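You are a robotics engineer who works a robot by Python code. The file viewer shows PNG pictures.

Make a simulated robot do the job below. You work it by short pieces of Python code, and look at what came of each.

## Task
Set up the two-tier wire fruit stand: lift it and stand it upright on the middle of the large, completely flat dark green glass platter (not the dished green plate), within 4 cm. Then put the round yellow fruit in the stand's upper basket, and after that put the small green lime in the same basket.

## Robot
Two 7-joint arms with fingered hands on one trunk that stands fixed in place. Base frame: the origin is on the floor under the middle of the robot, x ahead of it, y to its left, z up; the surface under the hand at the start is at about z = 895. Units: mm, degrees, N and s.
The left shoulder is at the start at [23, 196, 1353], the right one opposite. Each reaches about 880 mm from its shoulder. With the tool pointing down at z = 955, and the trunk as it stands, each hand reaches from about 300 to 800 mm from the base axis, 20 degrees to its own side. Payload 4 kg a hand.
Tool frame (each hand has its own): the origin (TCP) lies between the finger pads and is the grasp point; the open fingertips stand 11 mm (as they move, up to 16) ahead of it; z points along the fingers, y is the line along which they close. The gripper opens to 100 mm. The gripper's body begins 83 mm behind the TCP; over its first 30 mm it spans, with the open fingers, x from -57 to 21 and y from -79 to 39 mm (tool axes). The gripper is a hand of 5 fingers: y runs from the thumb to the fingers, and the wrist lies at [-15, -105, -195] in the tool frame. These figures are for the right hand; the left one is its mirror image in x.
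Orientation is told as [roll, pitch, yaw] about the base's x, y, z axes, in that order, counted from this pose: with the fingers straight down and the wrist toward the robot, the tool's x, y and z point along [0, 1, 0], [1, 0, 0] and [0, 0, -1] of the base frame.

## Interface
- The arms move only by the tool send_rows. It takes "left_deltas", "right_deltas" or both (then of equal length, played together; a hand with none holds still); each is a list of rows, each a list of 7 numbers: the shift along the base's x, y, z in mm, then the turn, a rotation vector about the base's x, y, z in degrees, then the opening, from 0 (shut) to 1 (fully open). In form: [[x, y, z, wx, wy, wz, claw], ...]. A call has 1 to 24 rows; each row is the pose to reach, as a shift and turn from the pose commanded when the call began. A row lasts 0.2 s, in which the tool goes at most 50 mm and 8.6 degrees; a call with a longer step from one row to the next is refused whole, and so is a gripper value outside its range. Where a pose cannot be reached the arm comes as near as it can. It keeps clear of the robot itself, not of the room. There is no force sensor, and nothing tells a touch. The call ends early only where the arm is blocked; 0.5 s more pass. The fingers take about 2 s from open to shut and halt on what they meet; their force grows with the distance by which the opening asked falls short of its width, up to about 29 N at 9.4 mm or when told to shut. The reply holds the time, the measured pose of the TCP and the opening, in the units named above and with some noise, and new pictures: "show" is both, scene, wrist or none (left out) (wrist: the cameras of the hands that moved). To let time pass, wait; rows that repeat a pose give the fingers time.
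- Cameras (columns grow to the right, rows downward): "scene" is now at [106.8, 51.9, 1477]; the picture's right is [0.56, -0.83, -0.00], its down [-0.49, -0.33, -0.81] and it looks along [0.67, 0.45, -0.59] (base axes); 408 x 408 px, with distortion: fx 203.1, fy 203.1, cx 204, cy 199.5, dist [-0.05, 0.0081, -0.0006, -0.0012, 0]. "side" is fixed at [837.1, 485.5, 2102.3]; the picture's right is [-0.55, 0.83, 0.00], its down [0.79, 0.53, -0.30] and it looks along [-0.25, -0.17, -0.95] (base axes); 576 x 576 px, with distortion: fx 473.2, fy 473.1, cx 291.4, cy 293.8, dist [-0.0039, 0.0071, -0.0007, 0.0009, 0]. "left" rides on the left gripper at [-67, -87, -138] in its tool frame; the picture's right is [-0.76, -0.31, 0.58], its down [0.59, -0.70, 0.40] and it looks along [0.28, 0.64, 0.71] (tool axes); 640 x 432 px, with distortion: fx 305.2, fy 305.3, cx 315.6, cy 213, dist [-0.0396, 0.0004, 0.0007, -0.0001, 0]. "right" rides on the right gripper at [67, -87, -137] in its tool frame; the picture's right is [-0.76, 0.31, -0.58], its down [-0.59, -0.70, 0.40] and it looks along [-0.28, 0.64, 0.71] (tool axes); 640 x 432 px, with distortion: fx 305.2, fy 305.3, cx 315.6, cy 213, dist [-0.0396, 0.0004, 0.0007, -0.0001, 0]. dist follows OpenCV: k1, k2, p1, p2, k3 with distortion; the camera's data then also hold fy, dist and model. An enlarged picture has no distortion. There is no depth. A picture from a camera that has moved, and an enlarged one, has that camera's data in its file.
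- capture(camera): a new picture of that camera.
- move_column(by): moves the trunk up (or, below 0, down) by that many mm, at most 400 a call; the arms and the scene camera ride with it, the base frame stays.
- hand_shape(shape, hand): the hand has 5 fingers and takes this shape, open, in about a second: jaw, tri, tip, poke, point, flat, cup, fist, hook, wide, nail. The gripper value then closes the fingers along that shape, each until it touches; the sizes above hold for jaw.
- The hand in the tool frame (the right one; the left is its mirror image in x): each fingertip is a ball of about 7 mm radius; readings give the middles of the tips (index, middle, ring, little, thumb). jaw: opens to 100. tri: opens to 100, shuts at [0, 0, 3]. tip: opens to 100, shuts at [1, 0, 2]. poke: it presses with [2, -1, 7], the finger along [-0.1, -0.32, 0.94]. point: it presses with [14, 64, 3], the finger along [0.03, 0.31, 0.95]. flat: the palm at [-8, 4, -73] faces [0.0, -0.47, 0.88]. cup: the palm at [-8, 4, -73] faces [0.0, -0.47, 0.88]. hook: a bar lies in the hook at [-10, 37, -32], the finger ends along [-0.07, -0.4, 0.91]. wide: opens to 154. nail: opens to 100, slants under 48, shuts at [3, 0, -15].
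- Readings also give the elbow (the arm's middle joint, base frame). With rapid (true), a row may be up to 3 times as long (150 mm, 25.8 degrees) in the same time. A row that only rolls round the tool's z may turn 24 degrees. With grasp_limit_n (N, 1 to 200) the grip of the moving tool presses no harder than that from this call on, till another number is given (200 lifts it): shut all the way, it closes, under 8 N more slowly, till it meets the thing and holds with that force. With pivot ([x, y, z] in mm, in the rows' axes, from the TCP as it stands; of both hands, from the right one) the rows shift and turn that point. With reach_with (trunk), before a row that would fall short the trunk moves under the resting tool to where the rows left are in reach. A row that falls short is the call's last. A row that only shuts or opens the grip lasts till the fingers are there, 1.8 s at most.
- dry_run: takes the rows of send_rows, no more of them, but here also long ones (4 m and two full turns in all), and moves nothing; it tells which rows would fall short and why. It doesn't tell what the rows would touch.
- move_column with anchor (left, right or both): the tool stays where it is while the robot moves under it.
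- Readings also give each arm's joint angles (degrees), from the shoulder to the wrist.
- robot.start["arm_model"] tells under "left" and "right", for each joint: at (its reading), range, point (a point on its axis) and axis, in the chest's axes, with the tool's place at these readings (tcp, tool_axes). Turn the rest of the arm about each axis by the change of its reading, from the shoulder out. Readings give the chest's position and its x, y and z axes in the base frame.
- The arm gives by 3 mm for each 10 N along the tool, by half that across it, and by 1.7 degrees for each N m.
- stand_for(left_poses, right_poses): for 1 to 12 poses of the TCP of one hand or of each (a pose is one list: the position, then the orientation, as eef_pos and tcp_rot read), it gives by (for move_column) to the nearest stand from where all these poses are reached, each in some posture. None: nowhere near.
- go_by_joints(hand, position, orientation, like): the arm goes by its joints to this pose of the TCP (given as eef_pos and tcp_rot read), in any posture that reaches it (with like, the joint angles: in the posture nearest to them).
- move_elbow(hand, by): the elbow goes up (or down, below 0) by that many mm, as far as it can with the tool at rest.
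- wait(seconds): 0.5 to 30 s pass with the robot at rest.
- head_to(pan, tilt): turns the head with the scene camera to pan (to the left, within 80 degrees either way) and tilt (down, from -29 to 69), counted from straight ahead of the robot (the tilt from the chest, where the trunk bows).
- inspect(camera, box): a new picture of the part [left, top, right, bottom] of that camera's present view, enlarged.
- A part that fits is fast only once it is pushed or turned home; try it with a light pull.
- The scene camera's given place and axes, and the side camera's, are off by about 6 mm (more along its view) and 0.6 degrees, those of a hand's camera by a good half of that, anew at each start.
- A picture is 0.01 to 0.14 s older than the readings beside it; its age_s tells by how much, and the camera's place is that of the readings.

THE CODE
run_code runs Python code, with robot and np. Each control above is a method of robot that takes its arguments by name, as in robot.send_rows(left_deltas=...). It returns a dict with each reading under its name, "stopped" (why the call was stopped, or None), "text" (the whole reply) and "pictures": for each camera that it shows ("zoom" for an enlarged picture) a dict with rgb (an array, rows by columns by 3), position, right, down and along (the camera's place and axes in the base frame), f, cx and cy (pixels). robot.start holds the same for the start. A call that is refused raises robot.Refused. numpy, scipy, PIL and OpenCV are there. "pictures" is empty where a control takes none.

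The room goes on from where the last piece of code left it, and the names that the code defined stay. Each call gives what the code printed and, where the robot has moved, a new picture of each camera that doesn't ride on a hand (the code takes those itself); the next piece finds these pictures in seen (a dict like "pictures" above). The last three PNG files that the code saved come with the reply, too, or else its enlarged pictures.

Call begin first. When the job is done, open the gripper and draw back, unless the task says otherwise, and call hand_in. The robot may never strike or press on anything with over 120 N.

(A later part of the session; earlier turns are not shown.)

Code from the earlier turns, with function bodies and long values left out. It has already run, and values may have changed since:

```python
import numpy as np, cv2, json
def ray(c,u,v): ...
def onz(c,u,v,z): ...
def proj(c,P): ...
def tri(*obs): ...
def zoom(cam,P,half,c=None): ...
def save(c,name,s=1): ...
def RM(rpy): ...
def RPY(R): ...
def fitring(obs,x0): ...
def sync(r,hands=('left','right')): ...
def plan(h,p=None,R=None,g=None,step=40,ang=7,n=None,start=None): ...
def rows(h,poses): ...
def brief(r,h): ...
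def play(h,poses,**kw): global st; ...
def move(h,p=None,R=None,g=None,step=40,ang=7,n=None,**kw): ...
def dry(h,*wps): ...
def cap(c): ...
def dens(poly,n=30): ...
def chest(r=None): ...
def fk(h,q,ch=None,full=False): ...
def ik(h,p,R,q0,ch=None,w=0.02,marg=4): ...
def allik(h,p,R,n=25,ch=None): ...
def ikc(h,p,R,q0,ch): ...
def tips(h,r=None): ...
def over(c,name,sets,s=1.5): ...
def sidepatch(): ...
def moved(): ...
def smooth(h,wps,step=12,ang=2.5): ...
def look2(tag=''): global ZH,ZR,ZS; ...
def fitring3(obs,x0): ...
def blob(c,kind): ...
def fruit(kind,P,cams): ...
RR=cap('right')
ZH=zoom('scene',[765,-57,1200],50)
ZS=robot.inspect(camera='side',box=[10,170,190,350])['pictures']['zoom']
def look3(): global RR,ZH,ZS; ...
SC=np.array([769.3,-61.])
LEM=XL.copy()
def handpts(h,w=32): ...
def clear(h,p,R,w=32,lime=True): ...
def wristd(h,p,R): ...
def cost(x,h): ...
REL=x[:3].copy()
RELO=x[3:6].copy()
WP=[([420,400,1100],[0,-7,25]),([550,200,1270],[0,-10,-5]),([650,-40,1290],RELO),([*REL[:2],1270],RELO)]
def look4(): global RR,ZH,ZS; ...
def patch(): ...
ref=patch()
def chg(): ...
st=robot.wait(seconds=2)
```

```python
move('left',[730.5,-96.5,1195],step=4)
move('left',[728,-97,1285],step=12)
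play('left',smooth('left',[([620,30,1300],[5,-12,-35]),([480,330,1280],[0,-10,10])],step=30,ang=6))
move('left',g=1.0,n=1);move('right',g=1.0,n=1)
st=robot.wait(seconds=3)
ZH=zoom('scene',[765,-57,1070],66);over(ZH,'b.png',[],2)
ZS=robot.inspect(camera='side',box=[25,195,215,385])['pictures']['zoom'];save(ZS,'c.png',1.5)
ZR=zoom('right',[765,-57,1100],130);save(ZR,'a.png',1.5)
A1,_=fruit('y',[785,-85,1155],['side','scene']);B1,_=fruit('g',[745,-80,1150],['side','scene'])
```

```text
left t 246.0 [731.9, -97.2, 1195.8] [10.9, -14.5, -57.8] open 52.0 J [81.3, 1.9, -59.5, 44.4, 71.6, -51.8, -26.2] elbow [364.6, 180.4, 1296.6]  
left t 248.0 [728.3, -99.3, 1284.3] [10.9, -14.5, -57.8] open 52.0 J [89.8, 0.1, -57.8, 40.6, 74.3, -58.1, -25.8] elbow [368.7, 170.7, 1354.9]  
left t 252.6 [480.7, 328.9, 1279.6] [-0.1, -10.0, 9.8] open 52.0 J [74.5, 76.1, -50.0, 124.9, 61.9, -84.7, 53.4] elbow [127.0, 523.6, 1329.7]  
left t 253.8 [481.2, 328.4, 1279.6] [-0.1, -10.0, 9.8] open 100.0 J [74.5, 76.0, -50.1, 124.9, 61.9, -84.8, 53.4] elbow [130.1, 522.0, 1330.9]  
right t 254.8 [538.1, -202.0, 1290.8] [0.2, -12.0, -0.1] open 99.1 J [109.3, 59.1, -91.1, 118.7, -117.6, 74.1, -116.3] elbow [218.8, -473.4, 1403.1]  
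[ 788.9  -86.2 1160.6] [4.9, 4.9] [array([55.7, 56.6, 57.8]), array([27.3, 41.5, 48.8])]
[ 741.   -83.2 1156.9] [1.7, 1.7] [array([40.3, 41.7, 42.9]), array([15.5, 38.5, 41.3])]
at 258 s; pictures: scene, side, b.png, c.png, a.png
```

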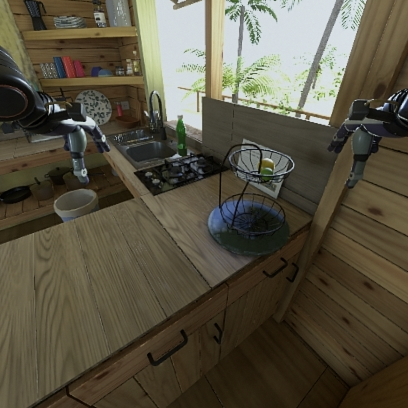

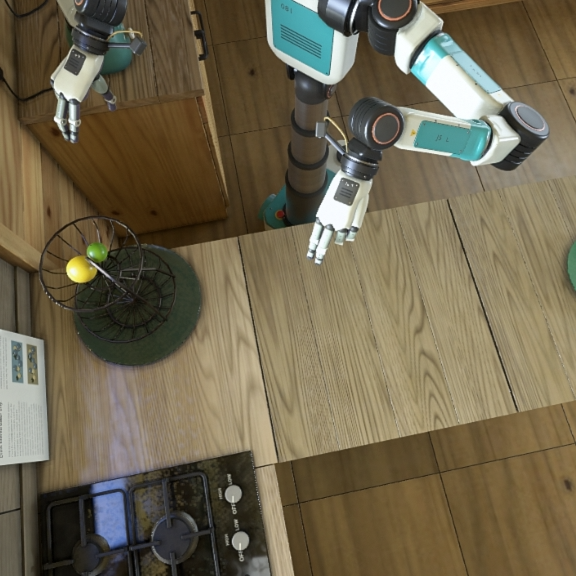

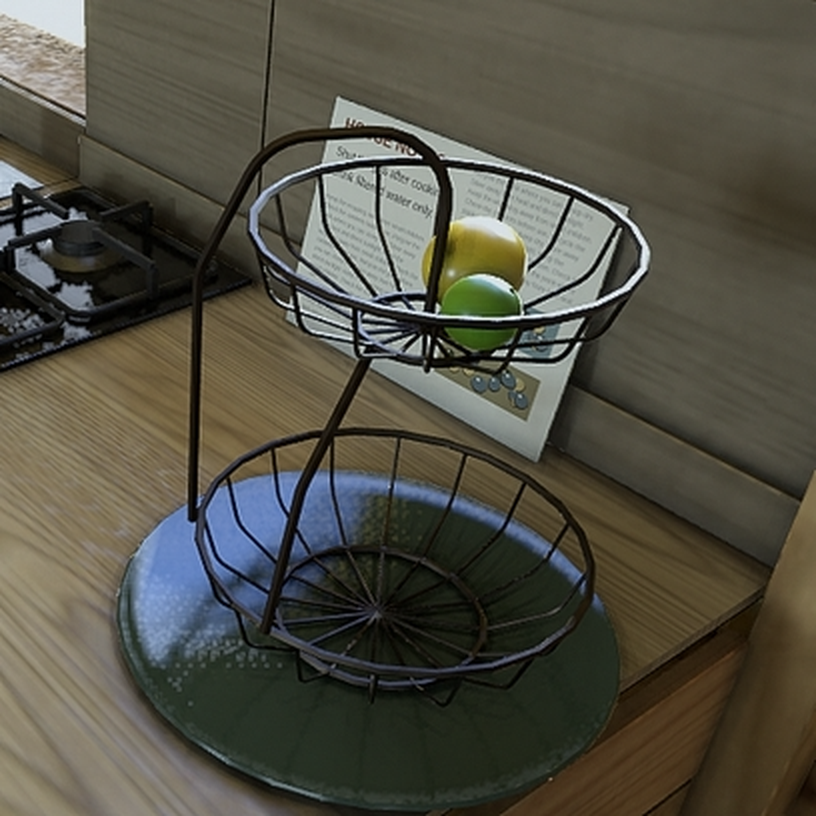

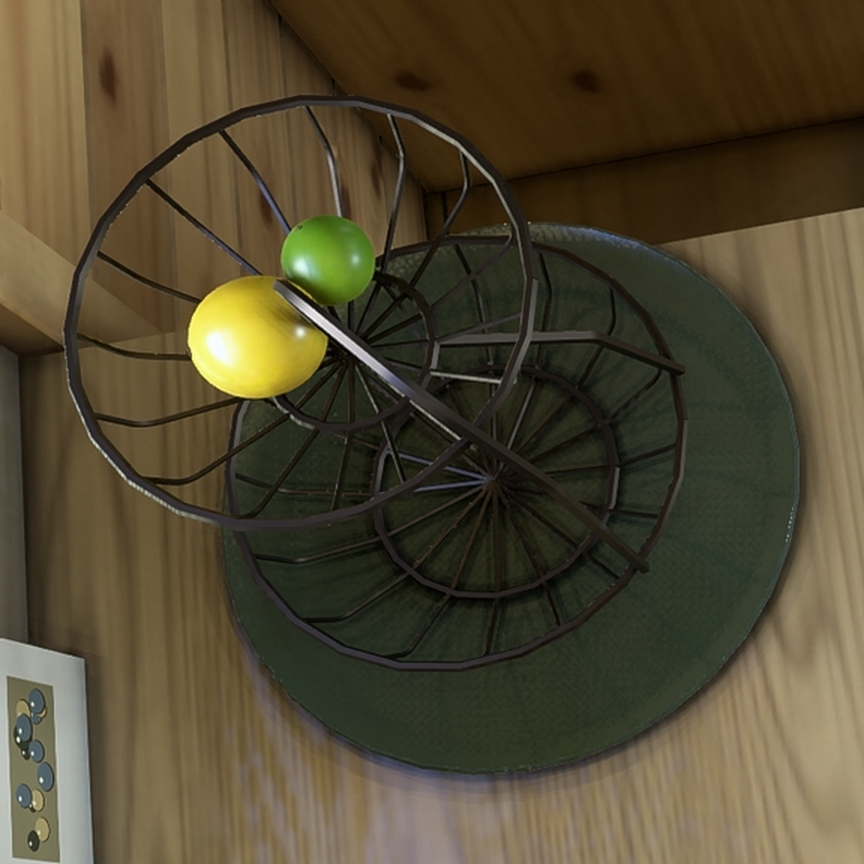

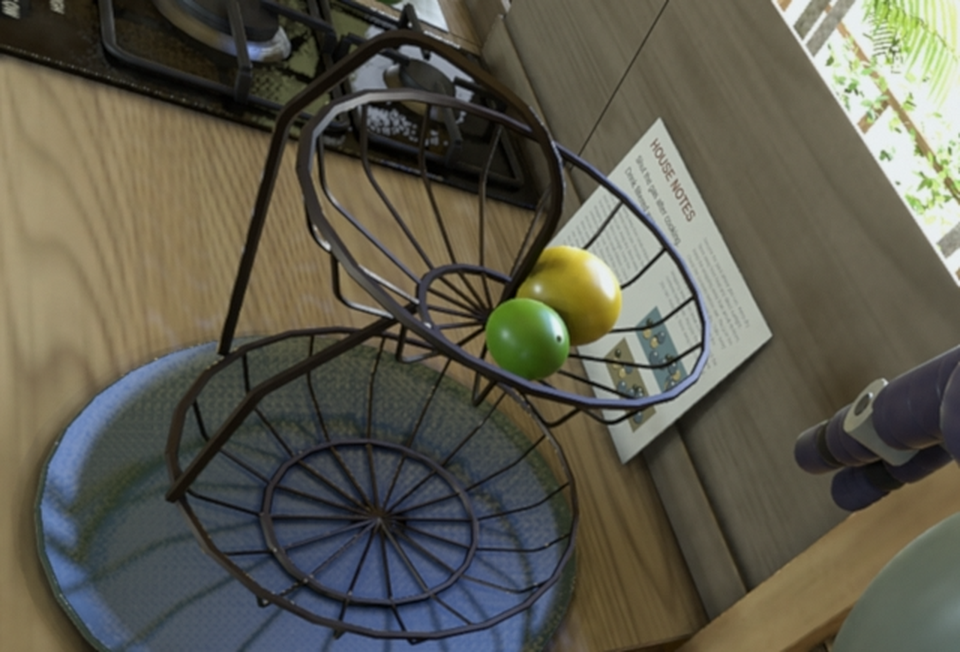

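```python
b=tri((ZS,495/1.5,480/1.5),(ZH,377/2,613/2),(ZR,378/1.5,517/1.5));print('base',b)
pl=fitring([(ZS,np.array([(800,470),(500,772),(530,222),(680,260),(740,650),(300,700),(225,570),(770,350)])/1.5),(ZH,np.array([(114,615),(618,680),(380,808),(300,470),(200,740),(550,780),(160,515)])/2)],[766,-49,905,165]);print('platter',pl)
print('offset',np.linalg.norm(b[0][:2]-pl[0][:2]))
def p2(): return cv2.GaussianBlur(robot.inspect(camera='side',box=[25,195,215,385])['pictures']['zoom']['rgb'].astype(np.float32).mean(2),(0,0),1.5)
a=p2();st=robot.wait(seconds=5);c=p2();print('changed',(np.abs(a/a.mean()-c/c.mean())>0.2).mean())
brief(st,'left');brief(st,'right')
```

```text
base (array([768.2, -63. , 905. ]), [2.1, 2.1, 2.3])
platter (array([765.4, -49.2, 909.9, 166.5]), np.float64(4.6))
offset 14.081193131265557
changed 0.0
left t 262.8 [481.1, 328.4, 1279.5] [-0.1, -10.0, 9.8] open 100.0 J [74.5, 76.0, -50.1, 124.9, 61.9, -84.8, 53.4] elbow [130.1, 522.0, 1330.9]  
right t 262.8 [538.1, -202.0, 1290.8] [0.2, -12.0, -0.1] open 99.1 J [109.3, 59.1, -91.1, 118.7, -117.6, 74.1, -116.3] elbow [218.8, -473.4, 1403.1]
at 263 s; pictures: scene, side, 380_zoom.png, 382_zoom.png
```

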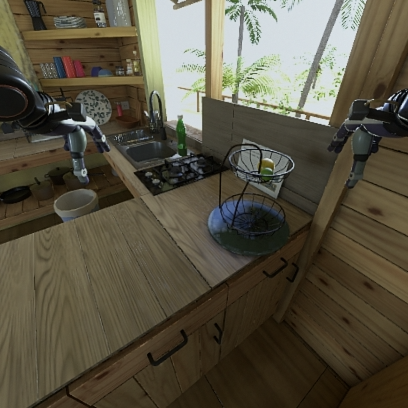

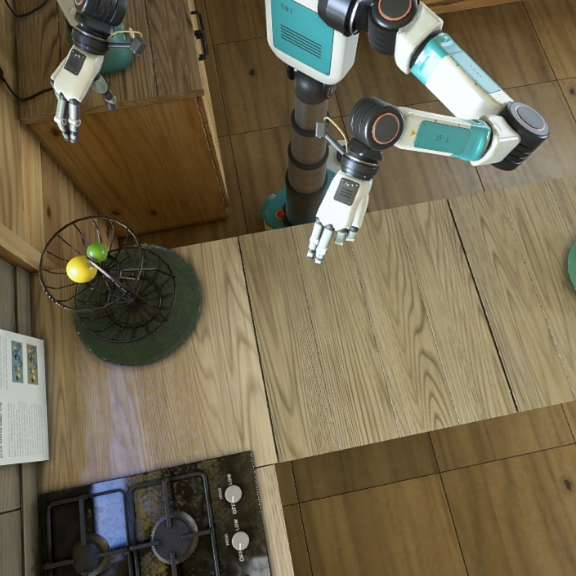

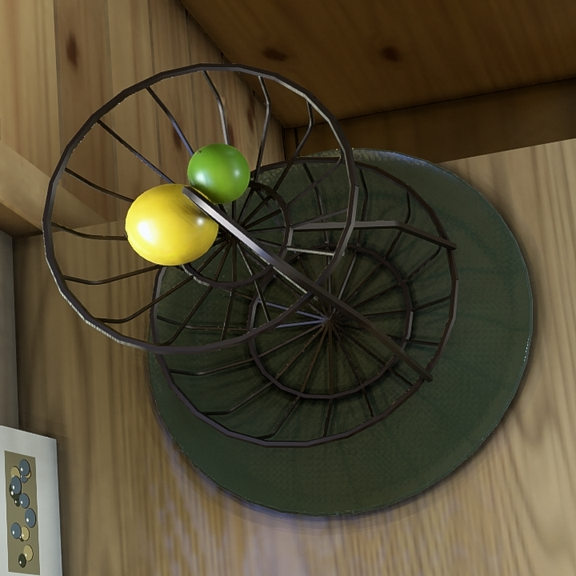

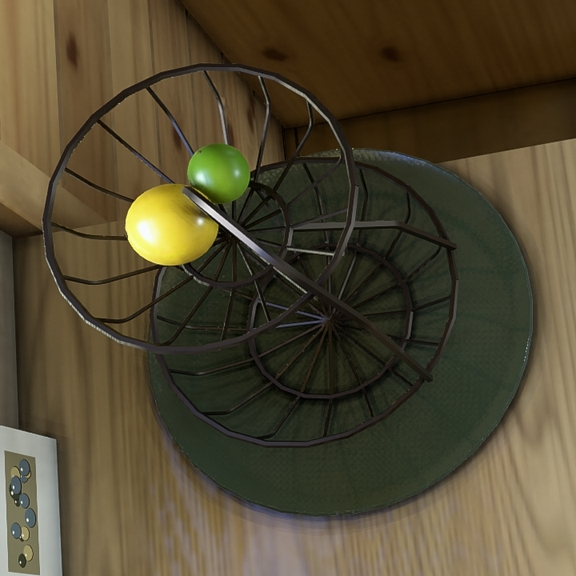

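Request:
hand_in()

```text
Handed in.
```

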